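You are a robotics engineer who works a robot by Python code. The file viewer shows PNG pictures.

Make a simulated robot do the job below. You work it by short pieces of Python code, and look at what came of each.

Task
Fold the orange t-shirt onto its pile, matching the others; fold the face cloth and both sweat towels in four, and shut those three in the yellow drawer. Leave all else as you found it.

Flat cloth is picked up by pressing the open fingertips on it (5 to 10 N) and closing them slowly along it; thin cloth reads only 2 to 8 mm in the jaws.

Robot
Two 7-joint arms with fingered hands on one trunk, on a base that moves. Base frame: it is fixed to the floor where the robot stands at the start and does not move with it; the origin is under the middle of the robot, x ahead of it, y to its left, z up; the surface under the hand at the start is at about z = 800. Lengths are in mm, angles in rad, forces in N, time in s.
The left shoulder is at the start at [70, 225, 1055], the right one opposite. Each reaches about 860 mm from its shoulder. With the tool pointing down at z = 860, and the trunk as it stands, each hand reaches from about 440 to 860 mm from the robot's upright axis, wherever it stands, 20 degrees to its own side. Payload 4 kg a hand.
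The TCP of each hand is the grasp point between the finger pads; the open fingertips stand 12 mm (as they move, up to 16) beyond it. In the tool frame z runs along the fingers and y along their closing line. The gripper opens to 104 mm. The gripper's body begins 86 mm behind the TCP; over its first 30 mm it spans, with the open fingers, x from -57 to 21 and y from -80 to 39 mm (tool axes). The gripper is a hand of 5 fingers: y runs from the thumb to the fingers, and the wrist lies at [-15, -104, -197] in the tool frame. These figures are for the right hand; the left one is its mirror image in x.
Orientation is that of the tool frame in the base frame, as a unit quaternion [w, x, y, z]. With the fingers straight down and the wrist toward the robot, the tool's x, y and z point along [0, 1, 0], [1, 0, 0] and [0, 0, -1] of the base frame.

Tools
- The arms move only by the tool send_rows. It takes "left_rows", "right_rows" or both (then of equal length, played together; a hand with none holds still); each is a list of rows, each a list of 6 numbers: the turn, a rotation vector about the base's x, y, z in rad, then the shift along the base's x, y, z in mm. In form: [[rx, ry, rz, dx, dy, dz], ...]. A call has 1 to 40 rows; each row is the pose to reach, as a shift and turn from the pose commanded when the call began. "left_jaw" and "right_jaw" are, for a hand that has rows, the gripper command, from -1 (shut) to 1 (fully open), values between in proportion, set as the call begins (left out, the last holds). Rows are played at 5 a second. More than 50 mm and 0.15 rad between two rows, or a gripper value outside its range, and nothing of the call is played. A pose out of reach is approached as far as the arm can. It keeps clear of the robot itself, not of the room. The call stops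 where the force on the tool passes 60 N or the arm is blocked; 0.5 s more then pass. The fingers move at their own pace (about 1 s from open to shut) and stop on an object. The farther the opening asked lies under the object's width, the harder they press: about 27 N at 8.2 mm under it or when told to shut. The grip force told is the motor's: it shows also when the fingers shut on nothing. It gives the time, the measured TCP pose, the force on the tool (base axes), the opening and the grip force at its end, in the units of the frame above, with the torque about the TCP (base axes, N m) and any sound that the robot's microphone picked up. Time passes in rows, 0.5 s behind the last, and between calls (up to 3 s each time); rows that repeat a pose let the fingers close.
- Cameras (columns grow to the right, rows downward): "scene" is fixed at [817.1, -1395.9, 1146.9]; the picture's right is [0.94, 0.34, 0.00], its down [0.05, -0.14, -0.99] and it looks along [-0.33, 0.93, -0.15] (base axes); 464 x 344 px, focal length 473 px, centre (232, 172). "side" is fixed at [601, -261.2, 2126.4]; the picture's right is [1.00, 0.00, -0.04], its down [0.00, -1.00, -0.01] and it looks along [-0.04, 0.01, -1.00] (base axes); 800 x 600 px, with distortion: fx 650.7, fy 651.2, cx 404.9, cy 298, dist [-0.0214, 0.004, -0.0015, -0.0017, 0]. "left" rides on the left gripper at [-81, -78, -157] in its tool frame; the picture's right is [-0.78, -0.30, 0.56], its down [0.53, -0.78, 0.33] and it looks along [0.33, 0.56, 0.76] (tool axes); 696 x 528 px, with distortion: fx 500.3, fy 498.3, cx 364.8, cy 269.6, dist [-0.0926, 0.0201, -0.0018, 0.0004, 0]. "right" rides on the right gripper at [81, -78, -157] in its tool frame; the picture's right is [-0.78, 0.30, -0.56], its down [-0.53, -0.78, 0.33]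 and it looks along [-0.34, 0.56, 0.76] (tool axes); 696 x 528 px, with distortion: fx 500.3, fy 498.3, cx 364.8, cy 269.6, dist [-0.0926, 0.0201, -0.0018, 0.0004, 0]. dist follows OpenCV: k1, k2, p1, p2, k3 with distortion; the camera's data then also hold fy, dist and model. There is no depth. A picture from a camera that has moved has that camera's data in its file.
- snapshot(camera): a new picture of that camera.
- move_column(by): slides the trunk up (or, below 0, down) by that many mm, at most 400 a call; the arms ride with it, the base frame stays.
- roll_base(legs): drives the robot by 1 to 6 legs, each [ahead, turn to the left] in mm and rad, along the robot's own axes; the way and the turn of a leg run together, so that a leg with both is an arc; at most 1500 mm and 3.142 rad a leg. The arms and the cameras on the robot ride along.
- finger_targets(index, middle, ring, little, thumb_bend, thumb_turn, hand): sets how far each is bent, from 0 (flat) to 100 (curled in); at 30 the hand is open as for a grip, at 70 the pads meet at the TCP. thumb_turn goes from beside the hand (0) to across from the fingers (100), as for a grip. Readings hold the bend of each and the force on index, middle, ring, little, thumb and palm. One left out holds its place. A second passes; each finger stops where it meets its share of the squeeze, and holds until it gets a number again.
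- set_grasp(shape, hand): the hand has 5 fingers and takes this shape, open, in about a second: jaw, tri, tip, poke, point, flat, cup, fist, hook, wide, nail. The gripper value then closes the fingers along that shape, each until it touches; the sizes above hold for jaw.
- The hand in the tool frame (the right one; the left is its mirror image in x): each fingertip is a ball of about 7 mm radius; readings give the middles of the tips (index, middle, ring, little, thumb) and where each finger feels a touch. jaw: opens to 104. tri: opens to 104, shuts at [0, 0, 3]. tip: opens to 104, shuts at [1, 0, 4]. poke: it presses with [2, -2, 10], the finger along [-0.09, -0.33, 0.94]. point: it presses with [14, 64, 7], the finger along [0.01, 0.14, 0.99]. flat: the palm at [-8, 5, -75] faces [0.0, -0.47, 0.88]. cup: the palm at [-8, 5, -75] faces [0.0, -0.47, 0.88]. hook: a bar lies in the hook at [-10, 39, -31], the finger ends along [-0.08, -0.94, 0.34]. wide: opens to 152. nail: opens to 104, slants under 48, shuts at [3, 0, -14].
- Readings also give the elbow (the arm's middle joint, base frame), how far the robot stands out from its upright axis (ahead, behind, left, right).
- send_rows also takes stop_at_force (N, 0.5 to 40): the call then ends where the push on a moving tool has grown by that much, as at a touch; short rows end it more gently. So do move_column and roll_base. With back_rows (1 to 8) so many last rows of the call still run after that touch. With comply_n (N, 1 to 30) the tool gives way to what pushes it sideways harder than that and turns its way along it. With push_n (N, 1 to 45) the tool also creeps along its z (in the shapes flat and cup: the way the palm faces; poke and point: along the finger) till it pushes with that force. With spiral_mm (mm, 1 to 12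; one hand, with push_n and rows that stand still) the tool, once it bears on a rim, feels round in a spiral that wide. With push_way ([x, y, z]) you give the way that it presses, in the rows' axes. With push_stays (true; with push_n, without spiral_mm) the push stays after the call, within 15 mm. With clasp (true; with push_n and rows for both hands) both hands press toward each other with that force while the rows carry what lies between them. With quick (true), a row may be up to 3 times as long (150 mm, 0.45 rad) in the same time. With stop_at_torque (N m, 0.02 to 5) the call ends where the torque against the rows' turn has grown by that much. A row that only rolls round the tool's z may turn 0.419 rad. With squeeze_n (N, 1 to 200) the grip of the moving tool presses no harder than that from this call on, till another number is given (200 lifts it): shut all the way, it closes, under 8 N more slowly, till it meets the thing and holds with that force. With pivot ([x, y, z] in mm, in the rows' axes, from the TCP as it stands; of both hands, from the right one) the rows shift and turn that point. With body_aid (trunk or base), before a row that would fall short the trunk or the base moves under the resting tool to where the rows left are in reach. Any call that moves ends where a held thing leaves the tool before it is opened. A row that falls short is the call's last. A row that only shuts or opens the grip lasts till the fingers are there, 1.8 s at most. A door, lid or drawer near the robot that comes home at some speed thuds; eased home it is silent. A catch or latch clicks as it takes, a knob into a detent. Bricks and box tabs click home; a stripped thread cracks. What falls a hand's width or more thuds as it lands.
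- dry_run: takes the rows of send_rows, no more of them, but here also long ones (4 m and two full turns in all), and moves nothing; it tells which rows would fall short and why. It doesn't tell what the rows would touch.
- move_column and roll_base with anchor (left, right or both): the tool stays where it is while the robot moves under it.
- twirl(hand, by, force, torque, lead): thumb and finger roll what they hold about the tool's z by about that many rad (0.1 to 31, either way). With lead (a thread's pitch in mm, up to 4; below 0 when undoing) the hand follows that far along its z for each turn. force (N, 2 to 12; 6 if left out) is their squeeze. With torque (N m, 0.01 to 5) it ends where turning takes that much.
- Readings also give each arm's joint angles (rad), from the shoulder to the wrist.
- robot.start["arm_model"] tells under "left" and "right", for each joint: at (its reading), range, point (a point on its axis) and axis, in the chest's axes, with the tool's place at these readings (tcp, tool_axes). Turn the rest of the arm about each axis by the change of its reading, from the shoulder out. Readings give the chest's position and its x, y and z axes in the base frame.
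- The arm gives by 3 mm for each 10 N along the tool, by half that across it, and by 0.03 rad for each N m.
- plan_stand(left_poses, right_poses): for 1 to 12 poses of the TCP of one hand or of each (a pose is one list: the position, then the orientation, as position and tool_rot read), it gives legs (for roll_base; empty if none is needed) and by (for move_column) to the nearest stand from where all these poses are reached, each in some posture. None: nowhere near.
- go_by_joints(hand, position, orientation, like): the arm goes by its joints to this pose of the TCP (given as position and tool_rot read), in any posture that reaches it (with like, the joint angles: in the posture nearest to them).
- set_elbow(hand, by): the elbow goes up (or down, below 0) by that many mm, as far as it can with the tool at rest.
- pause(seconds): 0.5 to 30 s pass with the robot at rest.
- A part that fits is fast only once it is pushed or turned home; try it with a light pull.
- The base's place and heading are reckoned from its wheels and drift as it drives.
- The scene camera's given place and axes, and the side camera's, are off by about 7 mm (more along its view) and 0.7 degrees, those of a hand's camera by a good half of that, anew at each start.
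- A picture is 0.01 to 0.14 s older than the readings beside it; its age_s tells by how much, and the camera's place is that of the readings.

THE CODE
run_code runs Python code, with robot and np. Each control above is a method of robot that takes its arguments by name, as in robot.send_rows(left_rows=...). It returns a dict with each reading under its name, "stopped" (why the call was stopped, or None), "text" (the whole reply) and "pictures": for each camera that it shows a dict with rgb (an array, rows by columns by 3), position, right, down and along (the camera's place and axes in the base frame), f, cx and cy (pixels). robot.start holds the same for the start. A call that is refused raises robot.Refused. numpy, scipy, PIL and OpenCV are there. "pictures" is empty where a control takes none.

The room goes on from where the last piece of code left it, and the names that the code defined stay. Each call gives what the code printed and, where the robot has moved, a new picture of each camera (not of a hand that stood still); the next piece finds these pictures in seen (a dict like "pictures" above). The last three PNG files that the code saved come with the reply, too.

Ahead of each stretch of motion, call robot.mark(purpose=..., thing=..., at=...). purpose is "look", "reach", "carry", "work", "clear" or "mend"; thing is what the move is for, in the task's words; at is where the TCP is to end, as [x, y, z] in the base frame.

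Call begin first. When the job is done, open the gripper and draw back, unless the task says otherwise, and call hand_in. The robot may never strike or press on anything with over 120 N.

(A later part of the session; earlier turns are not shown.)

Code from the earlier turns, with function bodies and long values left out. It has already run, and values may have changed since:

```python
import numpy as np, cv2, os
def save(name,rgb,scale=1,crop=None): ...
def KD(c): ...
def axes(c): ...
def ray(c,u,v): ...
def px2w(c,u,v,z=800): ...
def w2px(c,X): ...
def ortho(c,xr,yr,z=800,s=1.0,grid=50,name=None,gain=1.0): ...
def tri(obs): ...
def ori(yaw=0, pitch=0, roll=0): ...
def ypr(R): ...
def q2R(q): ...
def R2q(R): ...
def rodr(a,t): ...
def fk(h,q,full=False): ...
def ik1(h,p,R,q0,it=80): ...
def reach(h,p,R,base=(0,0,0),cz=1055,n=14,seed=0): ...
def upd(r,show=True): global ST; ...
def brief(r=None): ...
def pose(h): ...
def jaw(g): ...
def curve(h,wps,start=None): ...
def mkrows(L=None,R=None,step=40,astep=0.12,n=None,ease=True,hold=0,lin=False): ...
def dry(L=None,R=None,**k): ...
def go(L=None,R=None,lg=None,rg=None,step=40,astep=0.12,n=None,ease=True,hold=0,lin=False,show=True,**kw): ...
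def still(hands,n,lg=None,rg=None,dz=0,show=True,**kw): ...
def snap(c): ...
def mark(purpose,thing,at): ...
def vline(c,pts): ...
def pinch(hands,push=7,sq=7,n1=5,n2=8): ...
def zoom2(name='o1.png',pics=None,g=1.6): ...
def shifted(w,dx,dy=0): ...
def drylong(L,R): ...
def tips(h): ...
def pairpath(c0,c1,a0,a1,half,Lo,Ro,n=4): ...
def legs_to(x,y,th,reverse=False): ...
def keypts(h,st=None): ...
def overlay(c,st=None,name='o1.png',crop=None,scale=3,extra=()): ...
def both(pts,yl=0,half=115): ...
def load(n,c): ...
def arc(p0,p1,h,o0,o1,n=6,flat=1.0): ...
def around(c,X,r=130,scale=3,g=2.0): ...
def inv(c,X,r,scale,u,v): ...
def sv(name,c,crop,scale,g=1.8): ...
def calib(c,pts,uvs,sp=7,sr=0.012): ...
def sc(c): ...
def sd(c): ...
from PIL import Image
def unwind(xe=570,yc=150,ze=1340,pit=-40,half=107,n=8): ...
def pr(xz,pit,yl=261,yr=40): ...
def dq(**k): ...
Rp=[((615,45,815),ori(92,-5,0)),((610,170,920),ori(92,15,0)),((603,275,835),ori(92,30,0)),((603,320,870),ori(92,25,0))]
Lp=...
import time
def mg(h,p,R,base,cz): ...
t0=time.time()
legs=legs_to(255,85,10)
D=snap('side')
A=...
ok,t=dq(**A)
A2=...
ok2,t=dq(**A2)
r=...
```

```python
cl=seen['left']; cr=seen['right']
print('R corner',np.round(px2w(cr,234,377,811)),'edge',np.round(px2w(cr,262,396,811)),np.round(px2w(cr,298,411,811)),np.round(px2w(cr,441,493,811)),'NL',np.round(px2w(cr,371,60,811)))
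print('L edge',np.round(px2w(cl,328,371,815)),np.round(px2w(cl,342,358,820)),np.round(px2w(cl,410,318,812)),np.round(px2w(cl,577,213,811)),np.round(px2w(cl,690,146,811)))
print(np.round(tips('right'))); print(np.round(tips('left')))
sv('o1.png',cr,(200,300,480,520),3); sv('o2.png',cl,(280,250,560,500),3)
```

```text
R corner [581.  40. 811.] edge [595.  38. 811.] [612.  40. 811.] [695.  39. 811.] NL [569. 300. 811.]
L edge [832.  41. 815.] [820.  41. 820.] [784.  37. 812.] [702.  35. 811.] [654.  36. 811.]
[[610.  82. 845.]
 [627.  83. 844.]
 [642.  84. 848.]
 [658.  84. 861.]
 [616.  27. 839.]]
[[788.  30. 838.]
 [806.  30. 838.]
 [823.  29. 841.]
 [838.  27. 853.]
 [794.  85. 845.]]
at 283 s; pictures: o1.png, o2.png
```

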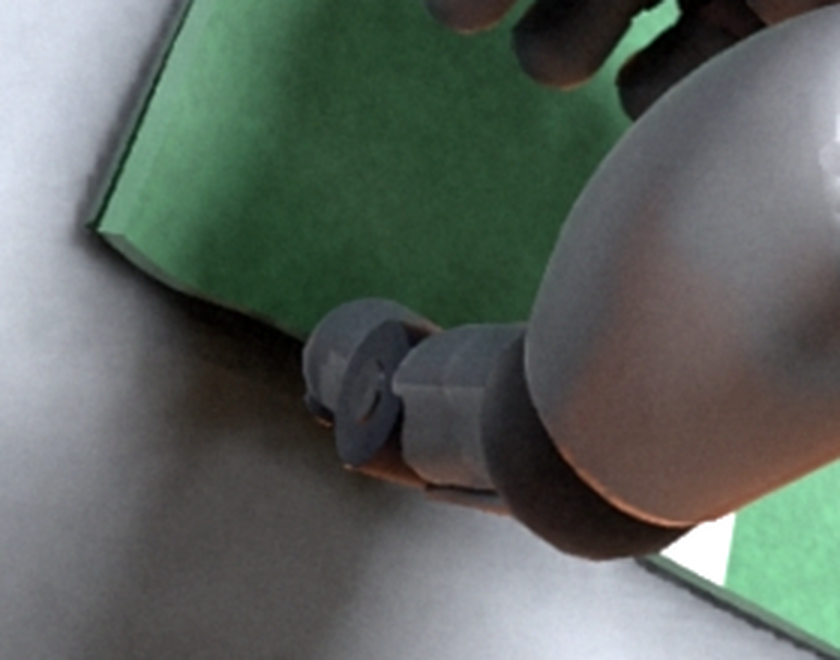

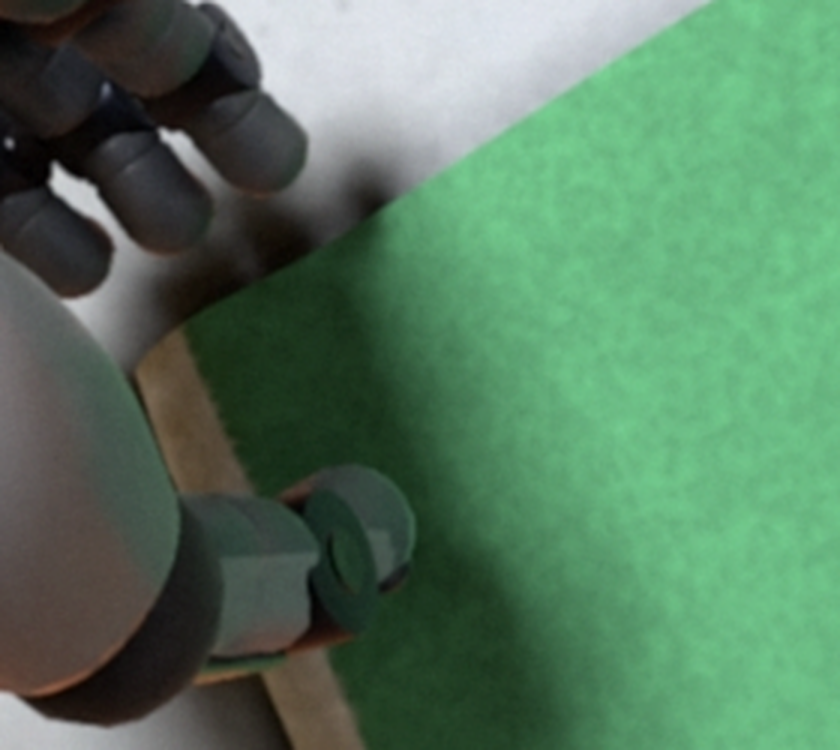

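```python
r=go(L=[(np.array([797,52,820.]),ori(-89,6,0))],R=[(np.array([612,55,820.]),ori(91,-6,0))],step=12)
r=pinch(['left','right'],push=8,sq=10)
print(np.round(tips('right'))); print(np.round(tips('left')))
sv('o1.png',snap('right'),(200,270,480,520),3); sv('o2.png',snap('left'),(260,250,540,500),3)
```

```text
t 284.4 stopped: None base [255.9, 81.6, 0.177] chest z 1236.0
  L [798.   51.3 820.5] ypr [-89.    6.2   0.3] F [ 2.5 -0.7  2.8] gap 38.5 grip 0.0 ff [0.0, 0.1, 0.0, 0.0, 0.1, 0.0] elb [575.0, 330.0, 1079.0]
  R [612.2  55.5 819.7] ypr [90.9 -5.8 -0.2] F [-3.5  0.7  3.5] gap 39.2 grip 0.0 ff [0.0, 0.0, 0.0, 0.0, 0.0, 0.1] elb [650.0, -291.0, 1221.0]
  >> left joints allow a turn about the tool's z of: [0.349, -2.094] | right joints allow a turn about the tool's z of: [2.094, -4.712]
t 288.6 stopped: None base [255.8, 81.6, 0.177] chest z 1236.0
  L [797.   52.7 814.6] ypr [-89.    6.3   0.3] F [ 2.9 -0.9  8.4] gap 0.0 grip 9.3 ff [0.0, 0.0, 0.0, 0.0, 0.1, 0.0] elb [573.0, 328.0, 1076.0]
  R [611.6  57.8 816.8] ypr [90.9 -6.1 -0.2] F [-3.5  2.7  8.8] gap 0.0 grip 9.9 ff [0.0, 0.1, 0.1, 0.0, 0.0, 0.0] elb [650.0, -291.0, 1216.0]
  >> left joints allow a turn about the tool's z of: [0.349, -2.094] | right joints allow a turn about the tool's z of: [2.094, -4.712]
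[[607.  62. 813.]
 [622.  64. 813.]
 [639.  58. 817.]
 [653.  60. 829.]
 [613.  47. 812.]]
[[791.  51. 810.]
 [808.  48. 808.]
 [825.  53. 813.]
 [840.  51. 826.]
 [796.  68. 813.]]
at 289 s; pictures: scene, right, left, side, o1.png, o2.png
```

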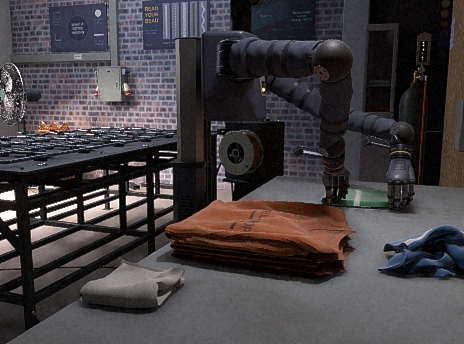

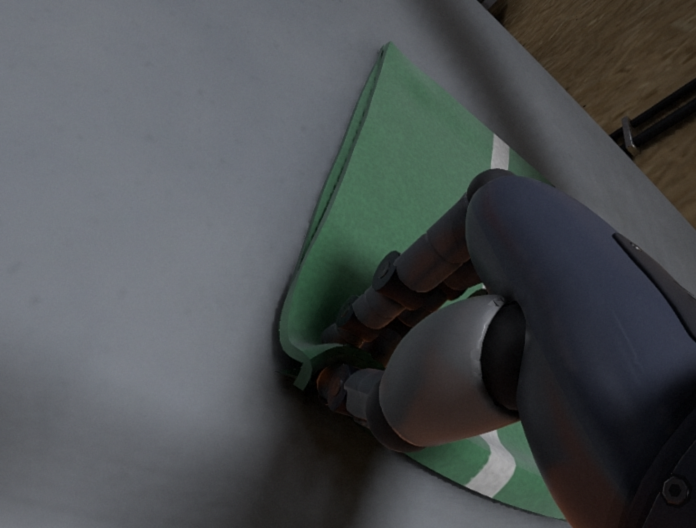

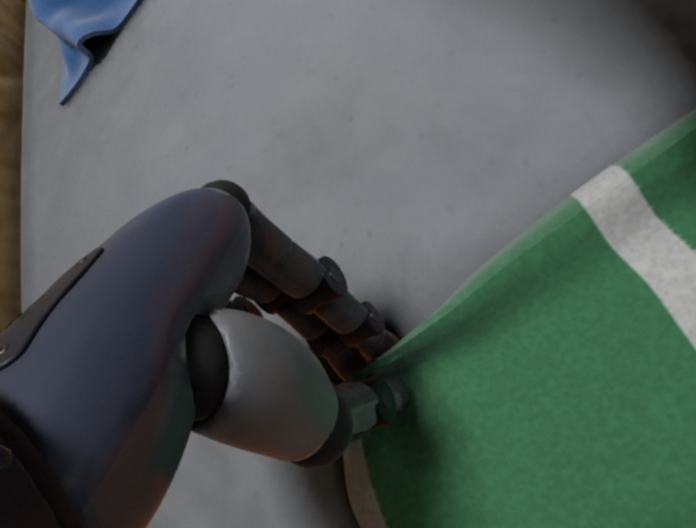

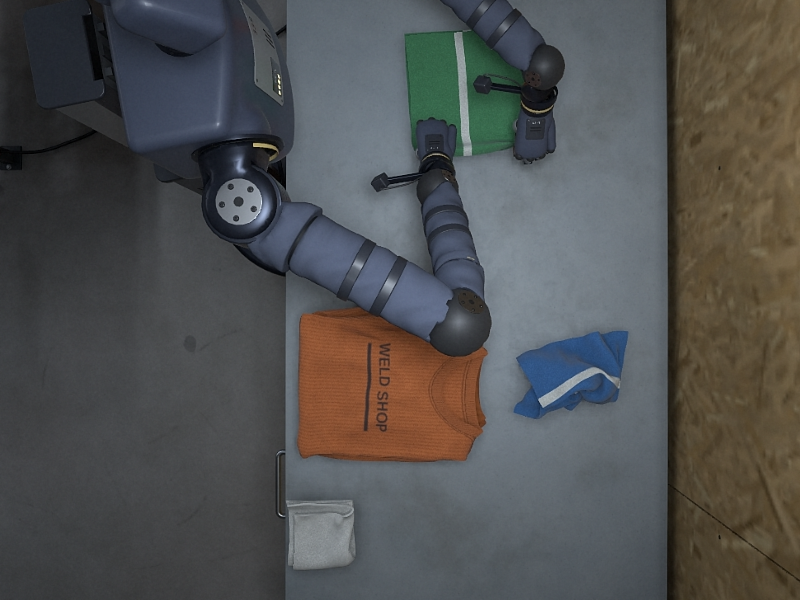

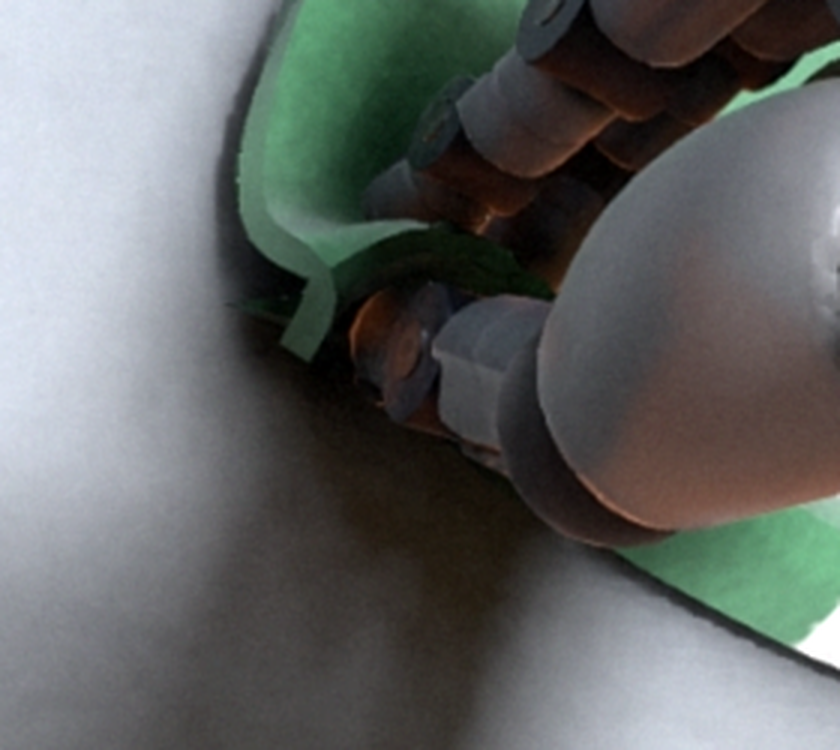

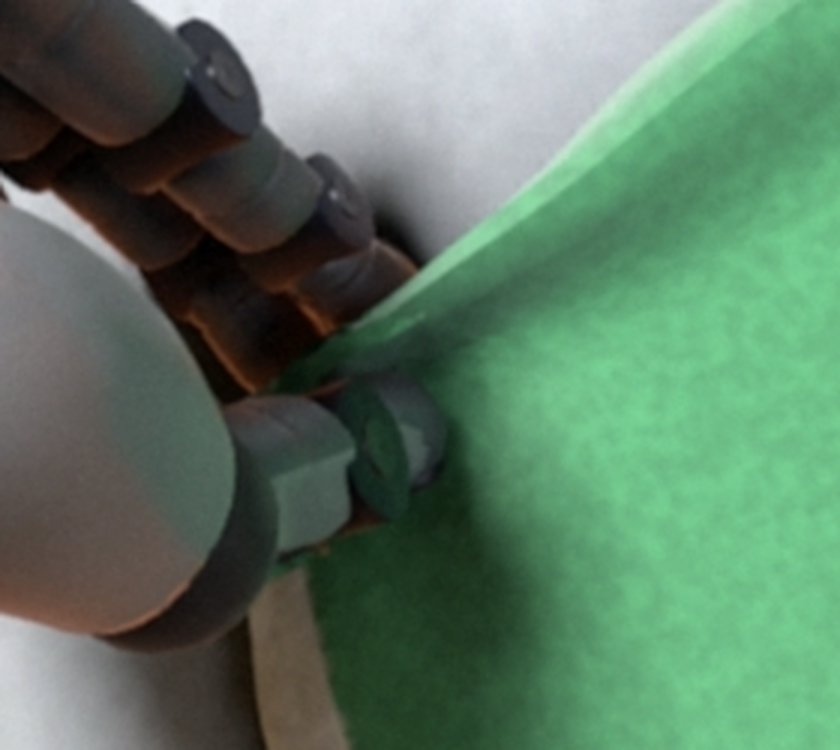

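```python
mark('work','green sweat towel',[705,275,838])
r=go(L=[(np.array([797,62,850.]),ori(-89,2,0))],R=[(np.array([611,66,850.]),ori(91,-2,0))],step=10)
sv('o1.png',snap('right'),(180,250,520,528),3); sv('o2.png',snap('scene'),(300,150,440,230),7)
```

```text
t 290.3 stopped: None base [255.9, 81.6, 0.177] chest z 1236.4
  L [797.7  61.4 847. ] ypr [-89.    1.7  -0.1] F [-0.6 -2.3  2.6] gap 0.0 grip 9.9 ff [0.1, 0.1, 0.0, 0.1, 0.0, 0.0] elb [576.0, 359.0, 1087.0]
  R [612.   65.1 846.4] ypr [90.8 -1.8  0.1] F [-1.2  0.6  1.5] gap 0.0 grip 10.1 ff [0.0, 0.0, 0.0, 0.0, 0.1, 0.0] elb [665.0, -259.0, 1263.0]
  >> left joints allow a turn about the tool's z of: [0.524, -2.269] | right joints allow a turn about the tool's z of: [2.443, 0.0]
at 290 s; pictures: scene, right, left, side, o1.png, o2.png
```

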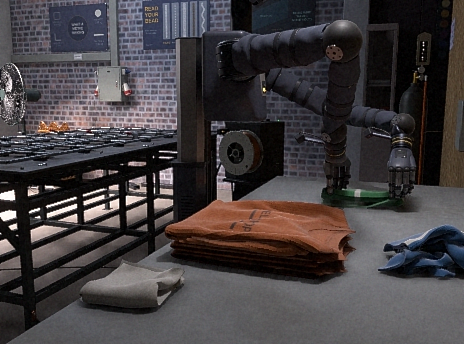

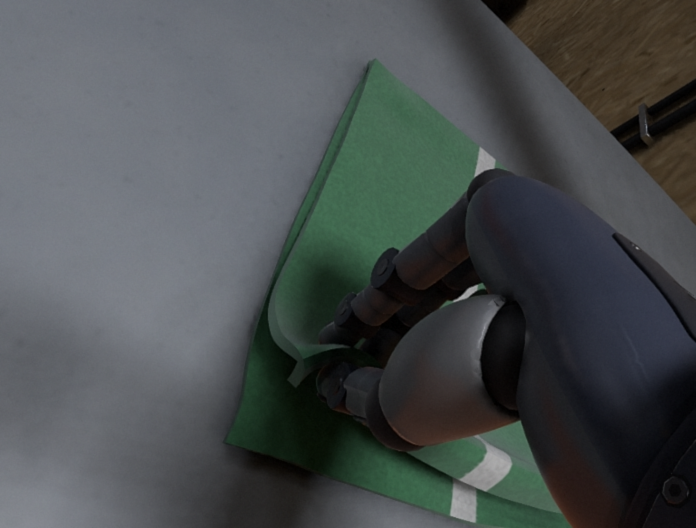

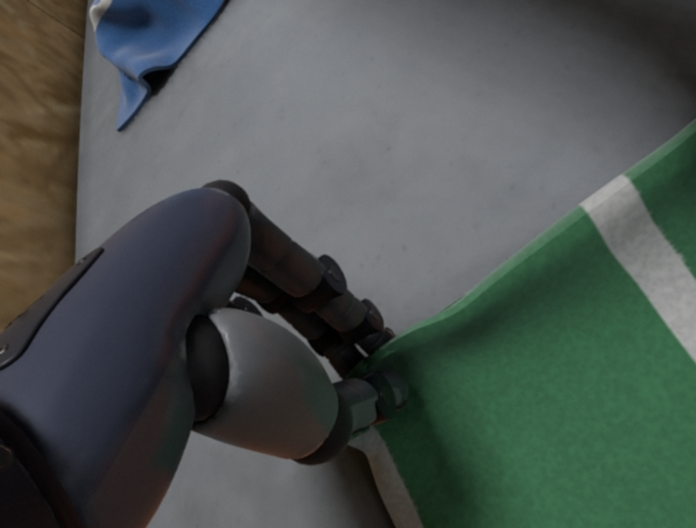

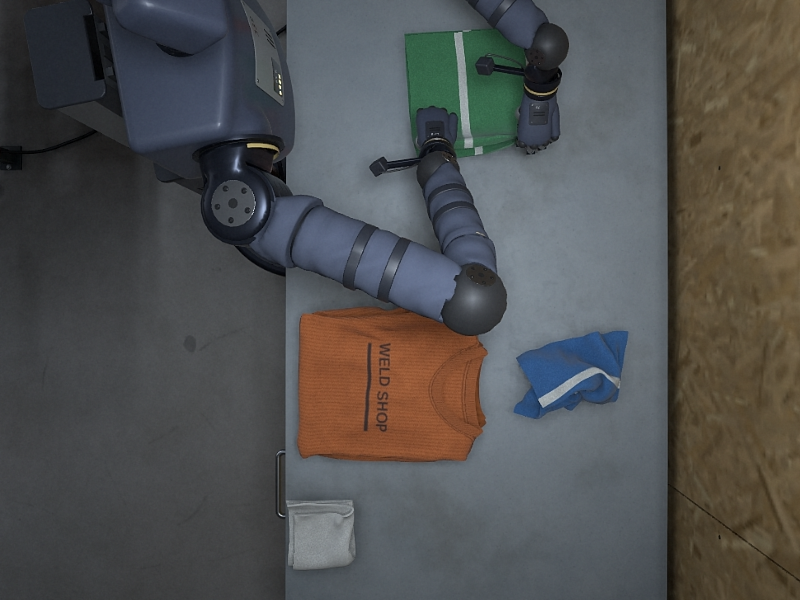

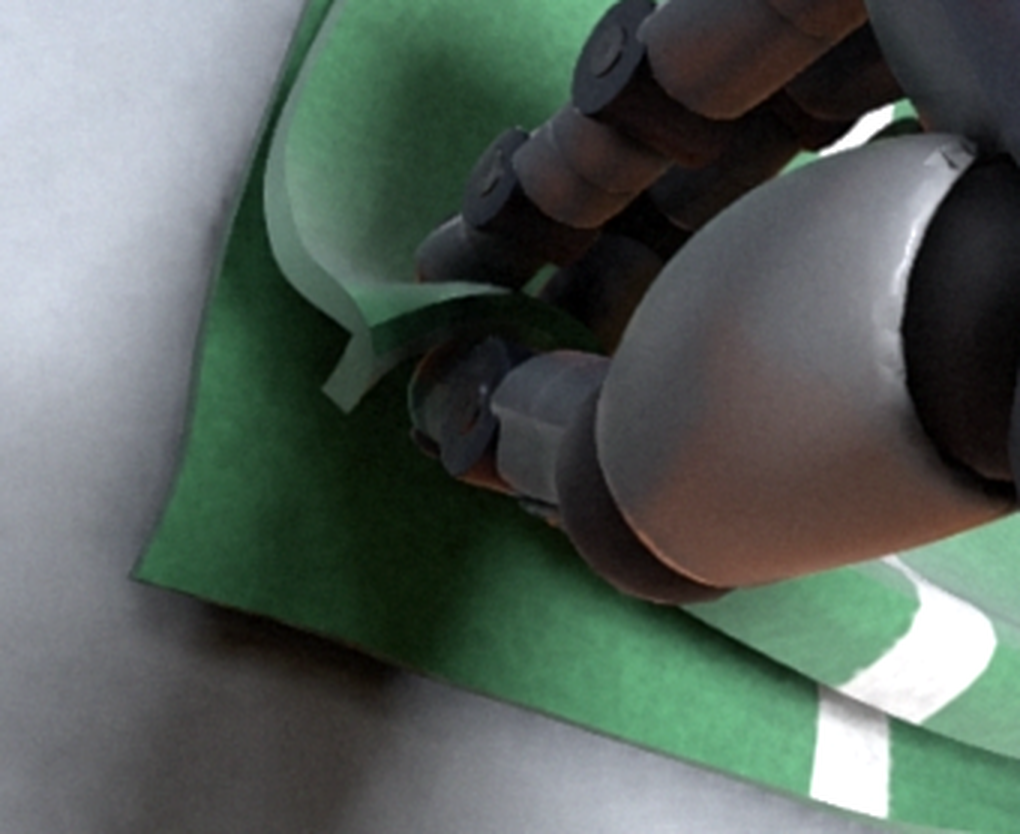

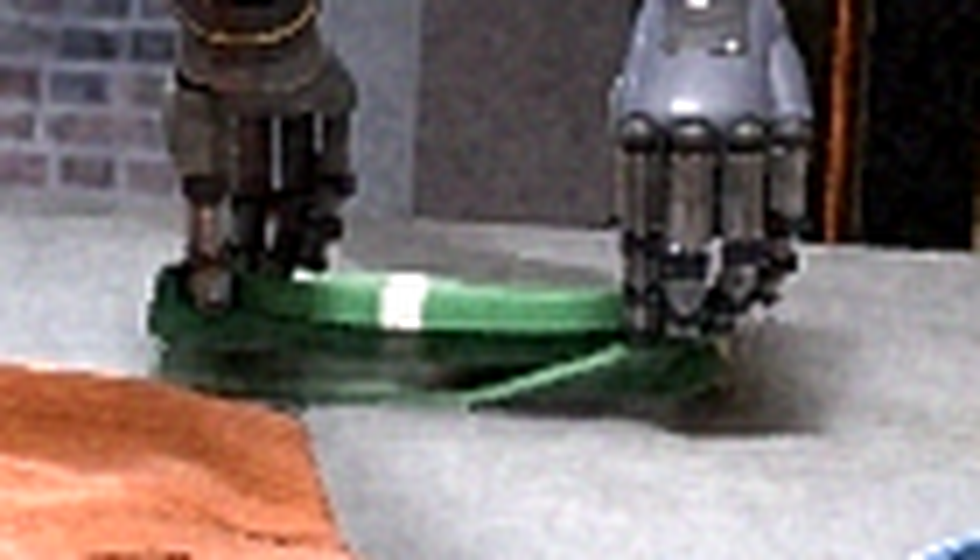

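```python
cr=seen['right']
print([np.round(px2w(cr,u,v,805)) for u,v in [(224,442),(290,463),(340,487),(475,521)]], np.round(px2w(cr,374,59,811)))
mark('mend','green sweat towel',[612,48,815])
r=go(R=[(np.array([612,55,824.]),ori(91,-9,0))],step=10)
r=go(R=[(np.array([612,50,834.]),ori(91,-12,0))],rg=46,n=3)
cr=snap('right'); sv('o1.png',cr,(180,250,520,528),3)
print(np.round(tips('right')))
```

```text
[array([587.,  25., 805.]), array([617.,  29., 805.]), array([643.,  30., 805.]), array([723.,  43., 805.])] [566. 282. 811.]
t 291.5 stopped: None base [255.9, 81.6, 0.177] chest z 1236.4
  L [797.4  61.2 846.8] ypr [-89.    1.7  -0.1] F [-1.6 -2.3  2.2] gap 0.0 grip 9.9 ff [0.0, 0.0, 0.0, 0.1, 0.0, 0.0] elb [576.0, 359.0, 1087.0]
  R [611.9  54.3 824.4] ypr [91.  -8.9 -0.1] F [-1.4  2.2  3.2] gap 0.0 grip 9.8 ff [0.1, 0.0, 0.1, 0.1, 0.0, 0.1] elb [638.0, -309.0, 1212.0]
  >> right joints allow a turn about the tool's z of: [2.618, -4.712]
t 292.6 stopped: None base [255.9, 81.6, 0.177] chest z 1236.3
  L [797.8  61.6 846.9] ypr [-89.    1.7  -0.1] F [ 0.7 -2.5  2.6] gap 0.0 grip 10.0 ff [0.1, 0.0, 0.0, 0.0, 0.0, 0.0] elb [576.0, 359.0, 1087.0]
  R [611.7  50.2 833.5] ypr [ 91.  -12.1   0.2] F [-3.4  1.7  1.8] gap 44.2 grip 0.0 ff [0.0, 0.0, 0.0, 0.1, 0.0, 0.1] elb [626.0, -326.0, 1210.0]
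  >> right joints allow a turn about the tool's z of: [2.269, -4.538]
[[605.  80. 836.]
 [622.  81. 836.]
 [639.  81. 838.]
 [654.  79. 852.]
 [612.  20. 824.]]
at 293 s; pictures: scene, right, side, o1.png
```

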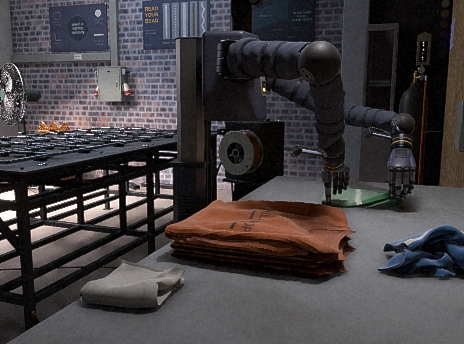

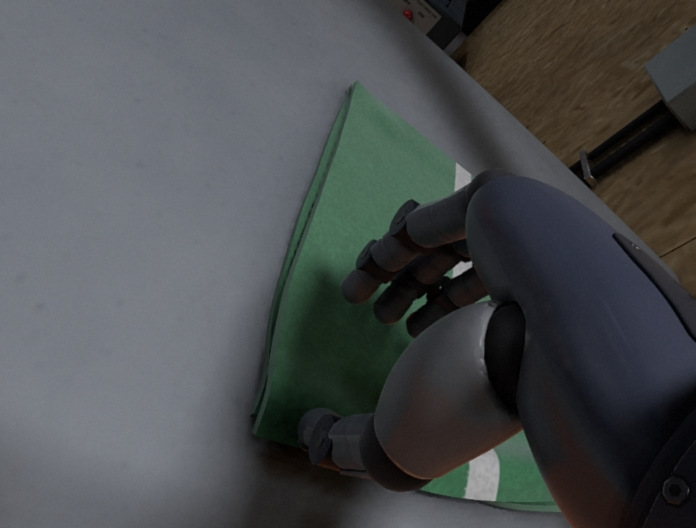

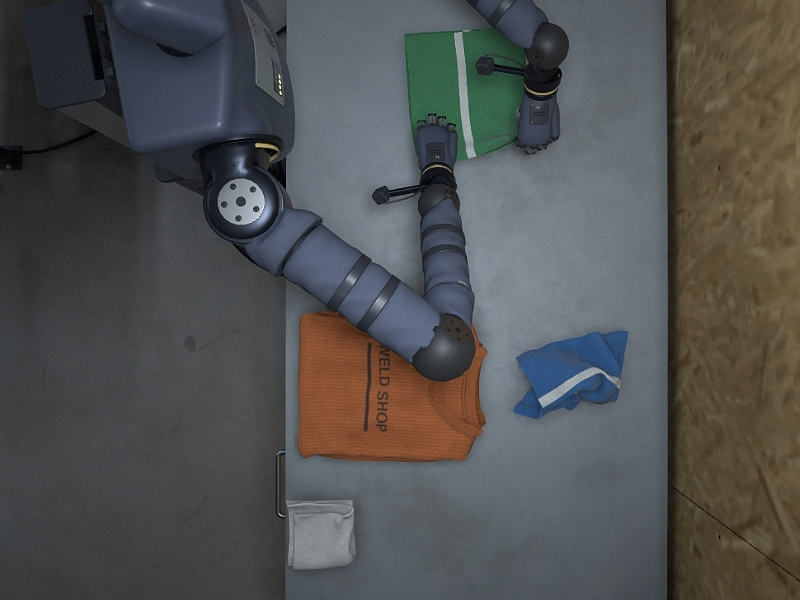

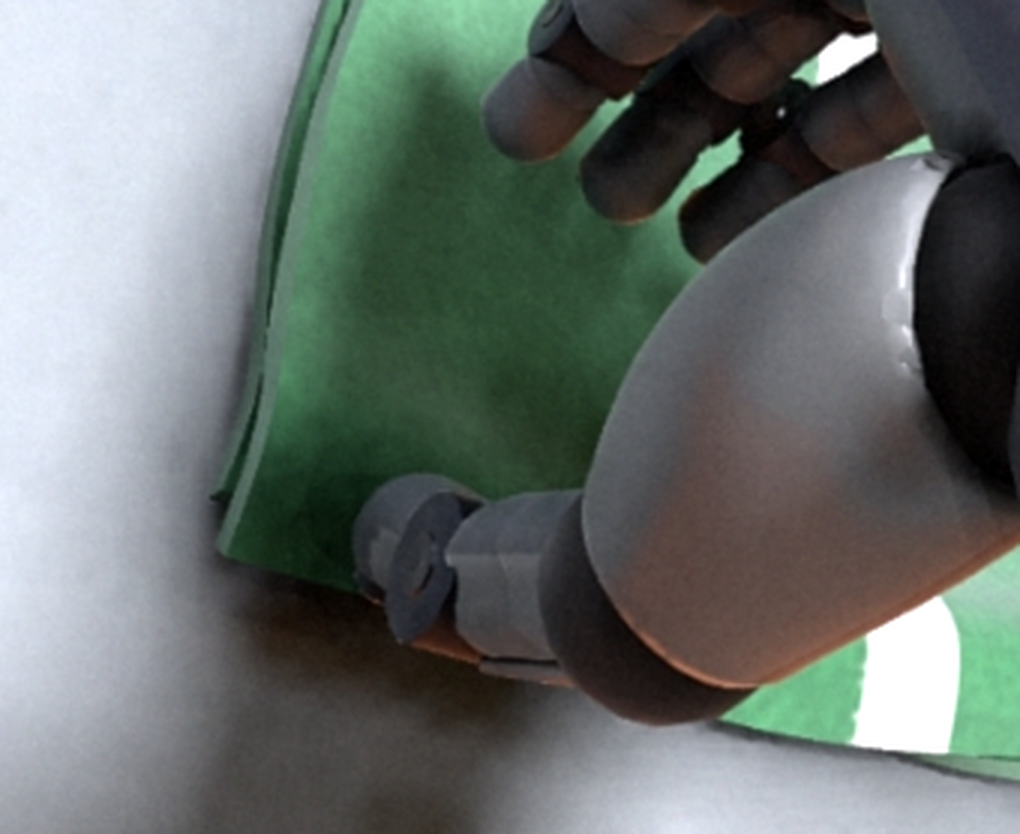

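```python
print('top',np.round(px2w(cr,254,434,809)),np.round(px2w(cr,298,447,809)),'bot',np.round(px2w(cr,251,415,805)))
r=go(R=[(np.array([613,38,829.]),ori(91,-12,0)),(np.array([613,37,820.]),ori(91,-12,0))],step=8)
def pz(h): 
    t=tips(h); print('   tips z',np.round(t[:,2],1),'y',np.round(t[:,1]),'TCP',np.round(pose(h)[0],1))
r=still(['right'],5,push_n=12,show=False); pz('right')
for g in (30,16):
    r=still(['right'],3,rg=g,push_n=12,squeeze_n=10,show=False); pz('right')
r=still(['right'],5,rg=0,push_n=12,squeeze_n=10); pz('right')
cr=snap('right'); sv('o1.png',cr,(180,250,520,528),3,g=2.4)
```

```text
top [589.  16. 809.] [607.  20. 809.] bot [587.  24. 805.]
t 294.1 stopped: None base [255.9, 81.6, 0.177] chest z 1236.4
  L [797.6  61.4 847. ] ypr [-89.    1.7  -0.1] F [ 0.8 -2.7  2.4] gap 0.0 grip 10.4 ff [0.0, 0.0, 0.0, 0.1, 0.1, 0.1] elb [576.0, 359.0, 1087.0]
  R [613.   37.1 820.2] ypr [ 91.1 -11.9  -0.2] F [-2.9  0.9  3.6] gap 44.5 grip 0.0 ff [0.1, 0.0, 0.1, 0.0, 0.1, 0.0] elb [619.0, -334.0, 1202.0]
  >> right joints allow a turn about the tool's z of: [2.269, -4.538]
   tips z [820.8 821.1 825.  836.8 809.3] y [68. 69. 68. 67.  8.] TCP [612.7  38.3 818.7]
   tips z [814.8 815.8 817.  831.3 811.2] y [52. 57. 53. 53. 25.] TCP [612.9  38.6 815.2]
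   tips z [813.5 813.7 815.8 827.7 810.6] y [52. 53. 50. 47. 29.] TCP [613.   40.9 814.8]
t 300.6 stopped: None base [255.9, 81.6, 0.177] chest z 1236.4
  L [796.9  61.9 847.3] ypr [-89.    1.6  -0.1] F [ 0.7 -1.5  3.2] gap 0.0 grip 9.7 ff [0.1, 0.0, 0.0, 0.0, 0.0, 0.1] elb [576.0, 360.0, 1087.0]
  R [613.3  41.8 814.6] ypr [ 91.3 -12.4  -0.4] F [-2.2  3.9 14.6] gap 6.2 grip 10.5 ff [0.1, 0.1, 0.0, 0.0, 0.1, 0.0] elb [619.0, -332.0, 1194.0]
  >> right joints allow a turn about the tool's z of: [2.793, -4.538]
   tips z [812.2 812.7 814.8 827.9 810.4] y [49. 54. 48. 45. 32.] TCP [613.3  41.8 814.6]
at 301 s; pictures: scene, right, side, o1.png
```

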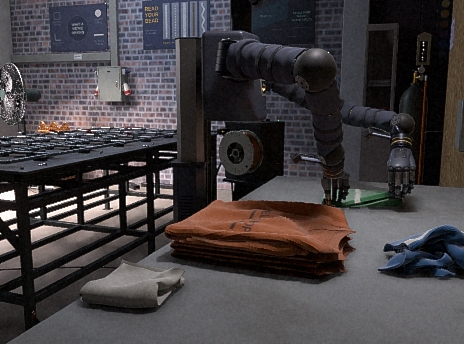

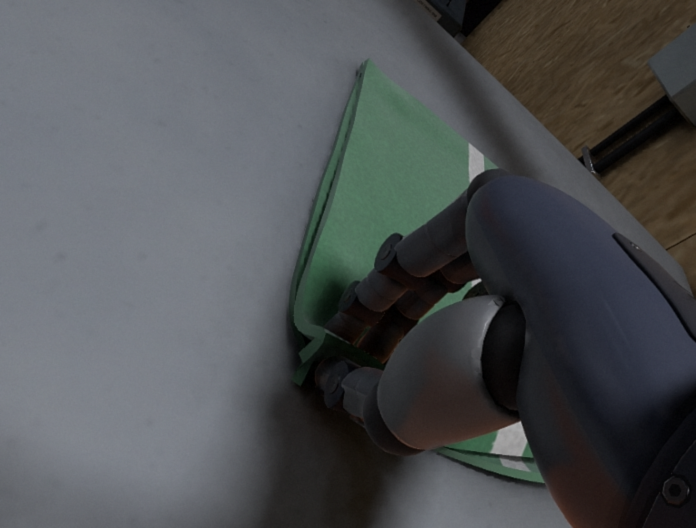

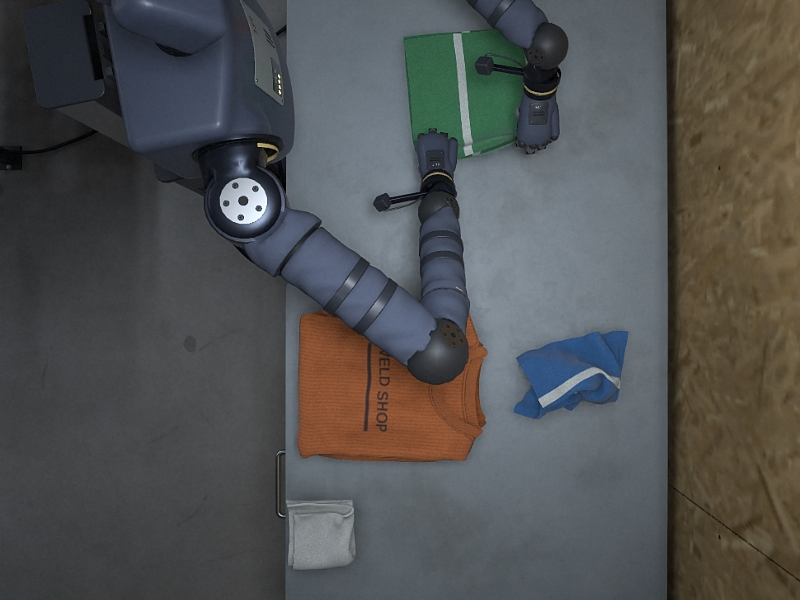

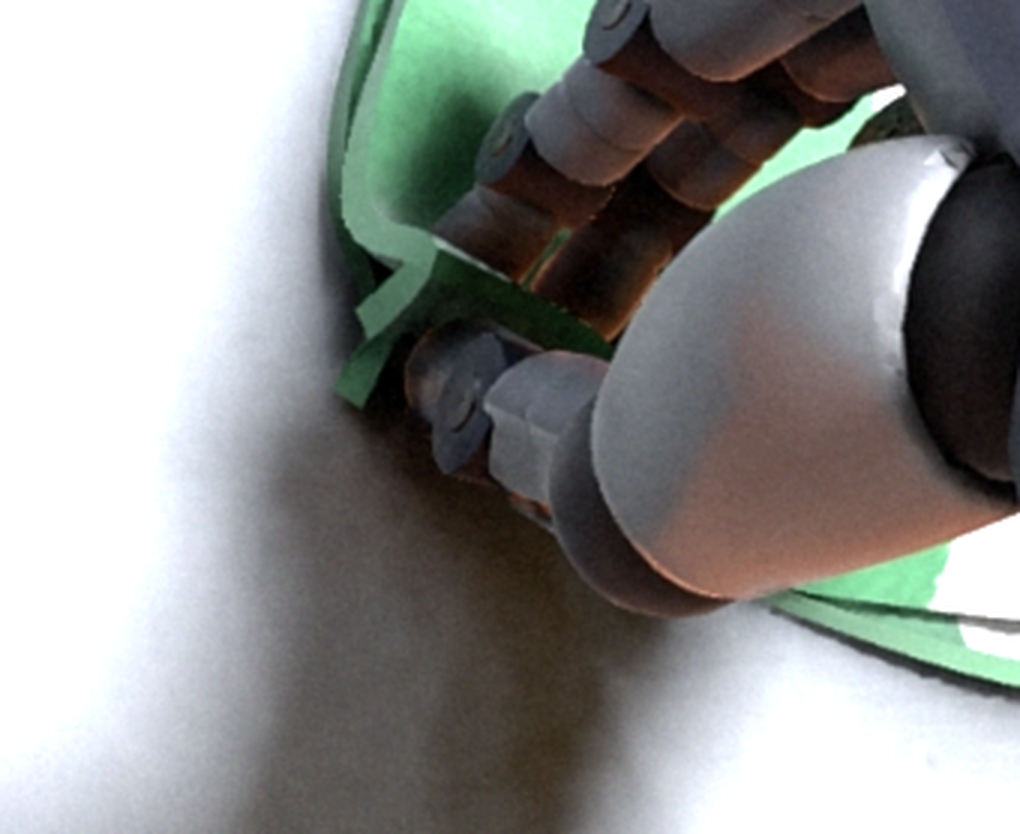

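```python
D=sd(seen['side']); print(np.round(px2w(D,404,37,808)),np.round(px2w(D,458,33,810)),np.round(px2w(D,498,29,810)), np.round(px2w(cr,370,59,811)))
Rw=[((611,60,850),-6),((607,95,890),3),((603,140,915),12),((599,190,890),22),((596,220,860),28),((595,234,842),30)]
Lw=[((796,76,868),-1),((792,110,897),-8),((788,153,917),-15),((784,202,890),-24),((781,232,860),-30),((780,246,842),-32)]
A=dict(L=[(np.array(p,float),ori(-88,a,0)) for p,a in Lw],R=[(np.array(p,float),ori(92,a,0)) for p,a in Rw],step=22)
ok,t=dq(**A); print(ok,t)
if ok:
    mark('work','green sweat towel',[688,240,842])
    r=go(**A)
    sv('o1.png',snap('side'),(370,0,570,180),5)
```

```text
[561. 282. 808.] [671. 288. 810.] [752. 295. 810.] [565. 278. 811.]
True every row is in reach
t 304.1 stopped: None base [255.8, 81.6, 0.177] chest z 1236.4
  L [780.7 246.  842.3] ypr [-88.1 -32.1   0.3] F [ 3.8 -2.   2.9] gap 0.0 grip 9.8 ff [0.0, 0.0, 0.1, 0.1, 0.1, 0.1] elb [489.0, 474.0, 1032.0]
  R [593.9 232.  836.2] ypr [91.7 30.3  0.2] F [-3.1 -1.1  5. ] gap 4.8 grip 9.7 ff [0.1, 0.0, 0.0, 0.1, 0.1, 0.1] elb [657.0, 18.0, 1270.0]
  >> left joints allow a turn about the tool's z of: [0.873, -1.047] | right joints allow a turn about the tool's z of: [0.175, -1.222]
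at 304 s; pictures: scene, right, left, side, o1.png
```

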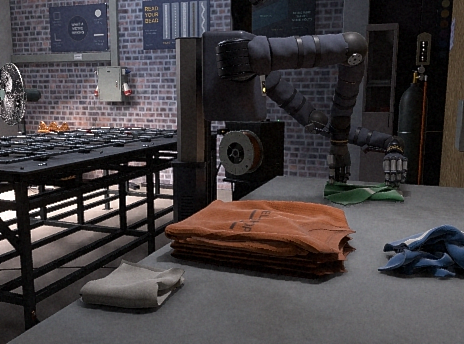

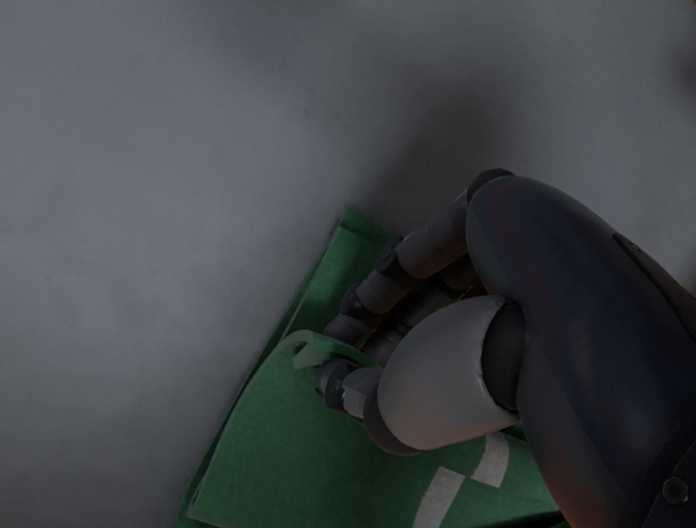

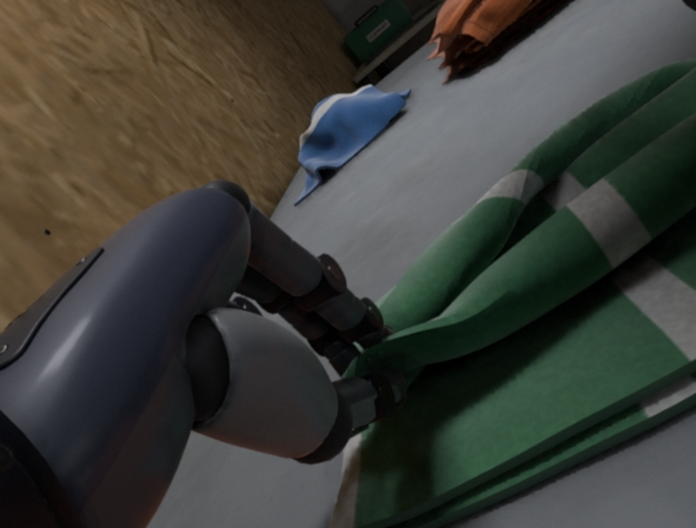

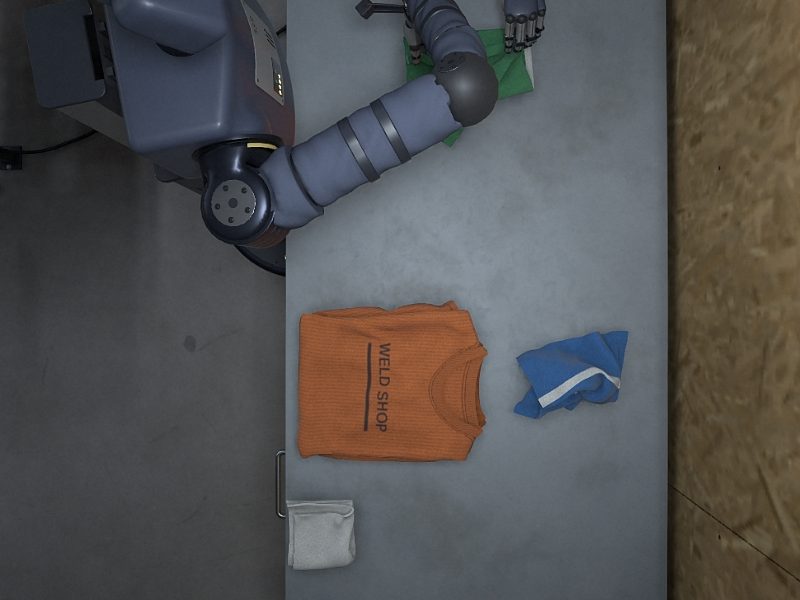

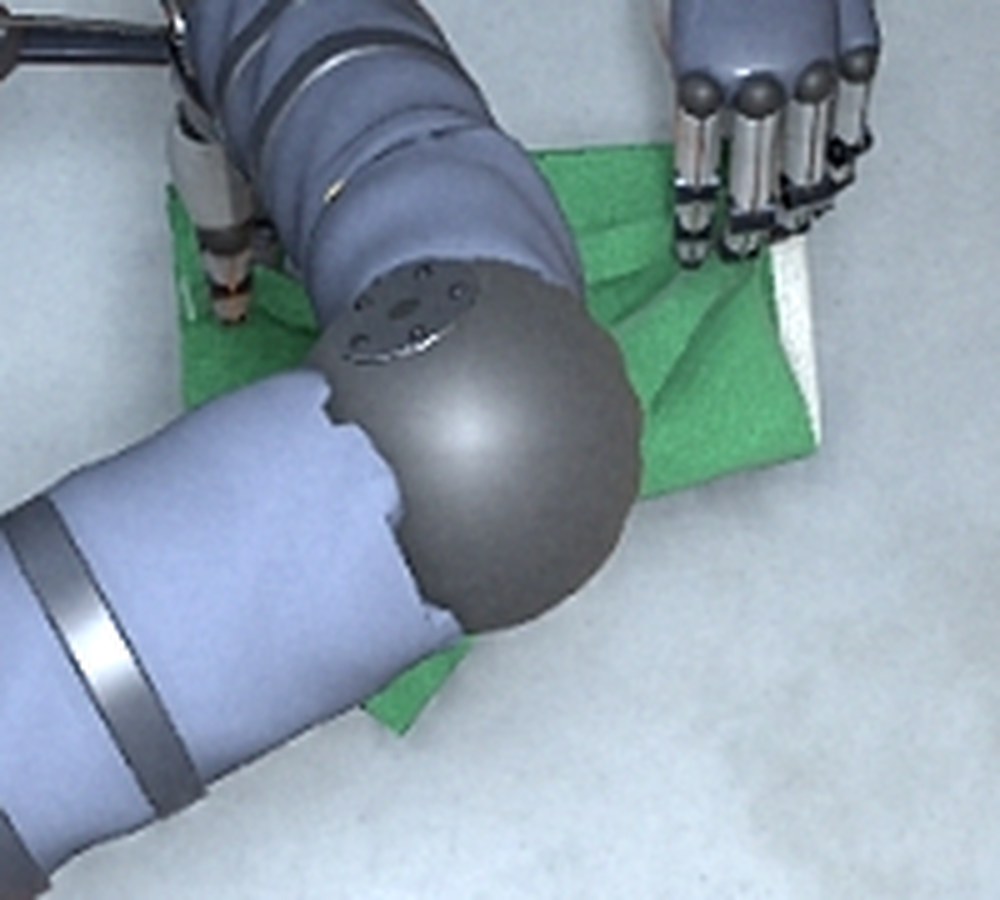

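```python
sv('o1.png',seen['scene'],(305,160,425,220),8); sv('o2.png',seen['right'],(150,180,600,528),2,g=2.6); sv('o3.png',seen['left'],(300,40,696,528),2,g=2.2)
D=sd(seen['side']); cr=seen['right']; cl=seen['left']
print('loose',np.round(px2w(D,450,147,810)),'apex far',np.round(px2w(D,533,89,818)),np.round(px2w(D,498,99,818)))
print('NL',np.round(px2w(cr,348,208,805)),np.round(px2w(cr,341,226,811)),'left edge Lcam',np.round(px2w(cl,690,362,811)),np.round(px2w(cl,370,524,813)))
```

```text
loose [654.  55. 810.] apex far [821. 169. 818.] [751. 150. 818.]
NL [562. 282. 805.] [562. 273. 811.] left edge Lcam [687. 284. 811.] [801. 292. 813.]
at 304 s; pictures: o1.png, o2.png, o3.png
```

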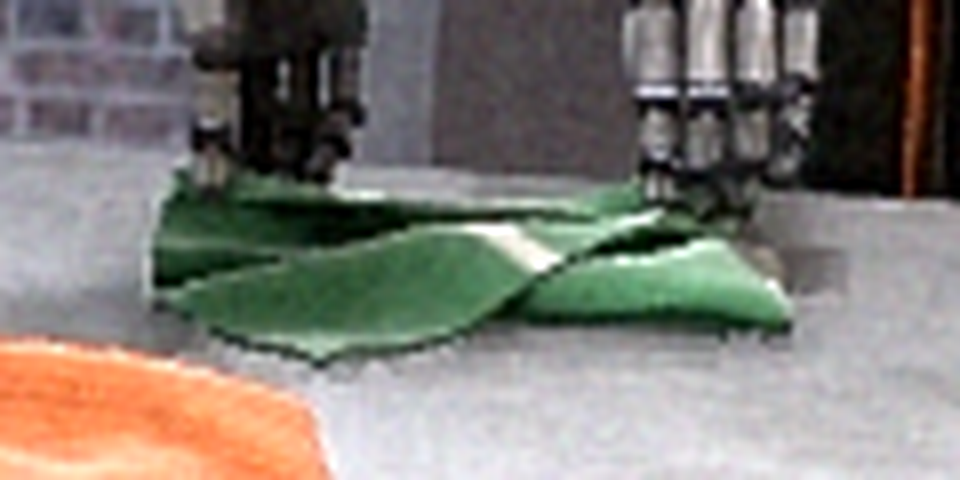

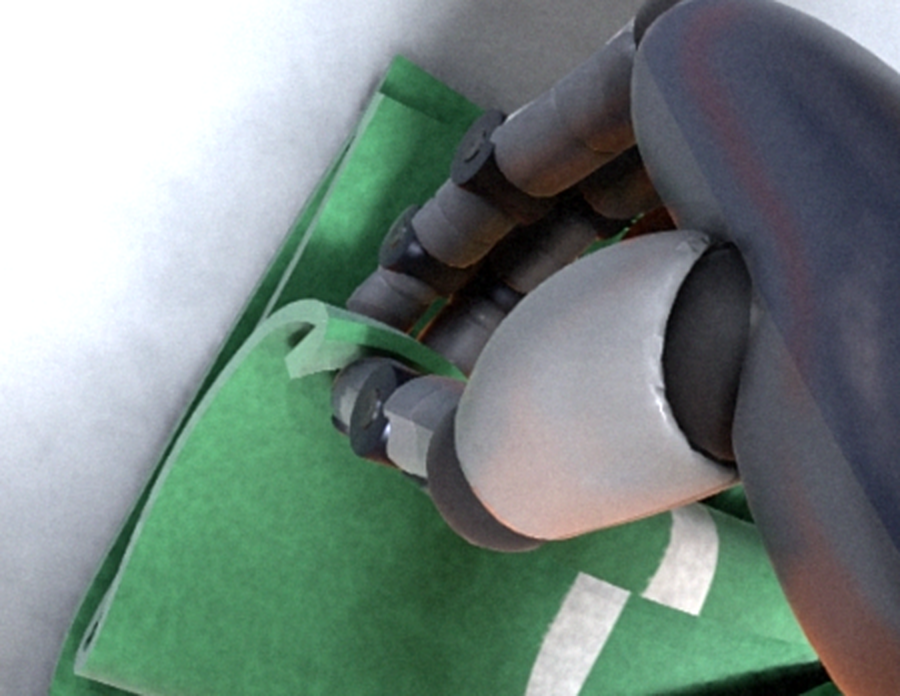

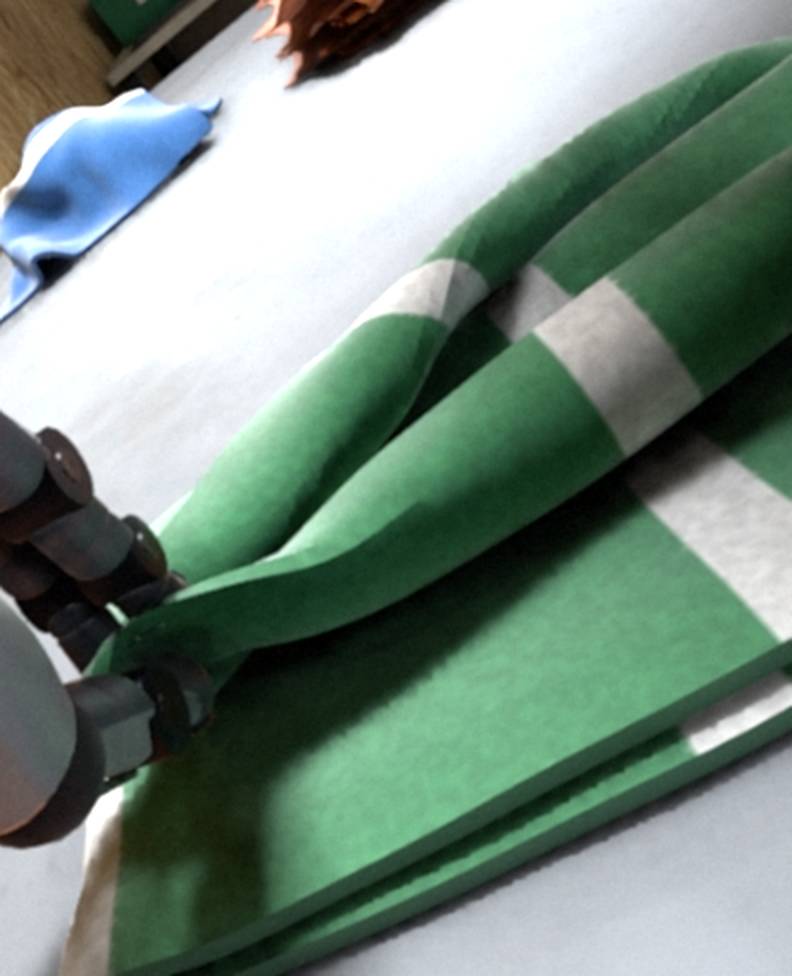

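```python
print('inner apex',np.round(px2w(cr,188,515,819)))
A=dict(R=[(np.array([593,243,836.]),ori(92,32,0))],step=6)
B=dict(R=[(np.array([593,252,839.]),ori(92,31,0)),(np.array([593,275,842.]),ori(92,30,0)),(np.array([593,298,846.]),ori(92,28,0)),(np.array([596,296,880.]),ori(92,22,0)),(np.array([620,190,905.]),ori(95,8,0)),(np.array([650,80,870.]),ori(98,-6,0))],step=18)
print(dq(R=A['R']+B['R'],step=18))
mark('mend','green sweat towel',[593,243,836])
r=go(**A)
r=go(rg=26,R=B['R'][:3],step=10)
sv('o2.png',snap('right'),(150,150,600,528),2,g=2.6)
```

```text
inner apex [576. 142. 819.]
(True, 'every row is in reach')
t 305.4 stopped: None base [255.9, 81.6, 0.177] chest z 1236.4
  L [781.  246.3 843. ] ypr [-88.  -32.1   0.1] F [ 2.3 -2.2  1.1] gap 0.0 grip 10.2 ff [0.0, 0.1, 0.0, 0.0, 0.1, 0.0] elb [490.0, 475.0, 1033.0]
  R [594.  243.1 837.2] ypr [91.7 32.1 -0.5] F [-2.3 -0.1  2.2] gap 4.8 grip 9.7 ff [0.0, 0.1, 0.0, 0.0, 0.0, 0.0] elb [660.0, 16.0, 1246.0]
  >> right joints allow a turn about the tool's z of: [0.349, -1.047]
t 307.6 stopped: None base [255.9, 81.6, 0.177] chest z 1236.6
  L [780.7 246.1 842.3] ypr [-88.  -31.9   0.1] F [ 2.6 -1.6 -1.3] gap 0.0 grip 10.0 ff [0.1, 0.0, 0.1, 0.1, 0.0, 0.1] elb [489.0, 474.0, 1032.0]
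  R [593.4 297.6 845.4] ypr [92.5 28.3  0.4] F [-3.8 -0.7  2.4] gap 25.5 grip 0.2 ff [0.0, 0.0, 0.1, 0.1, 0.1, 0.1] elb [656.0, 15.0, 1183.0]
  >> right joints allow a turn about the tool's z of: [0.698, -0.698]
at 308 s; pictures: scene, right, side, o2.png
```

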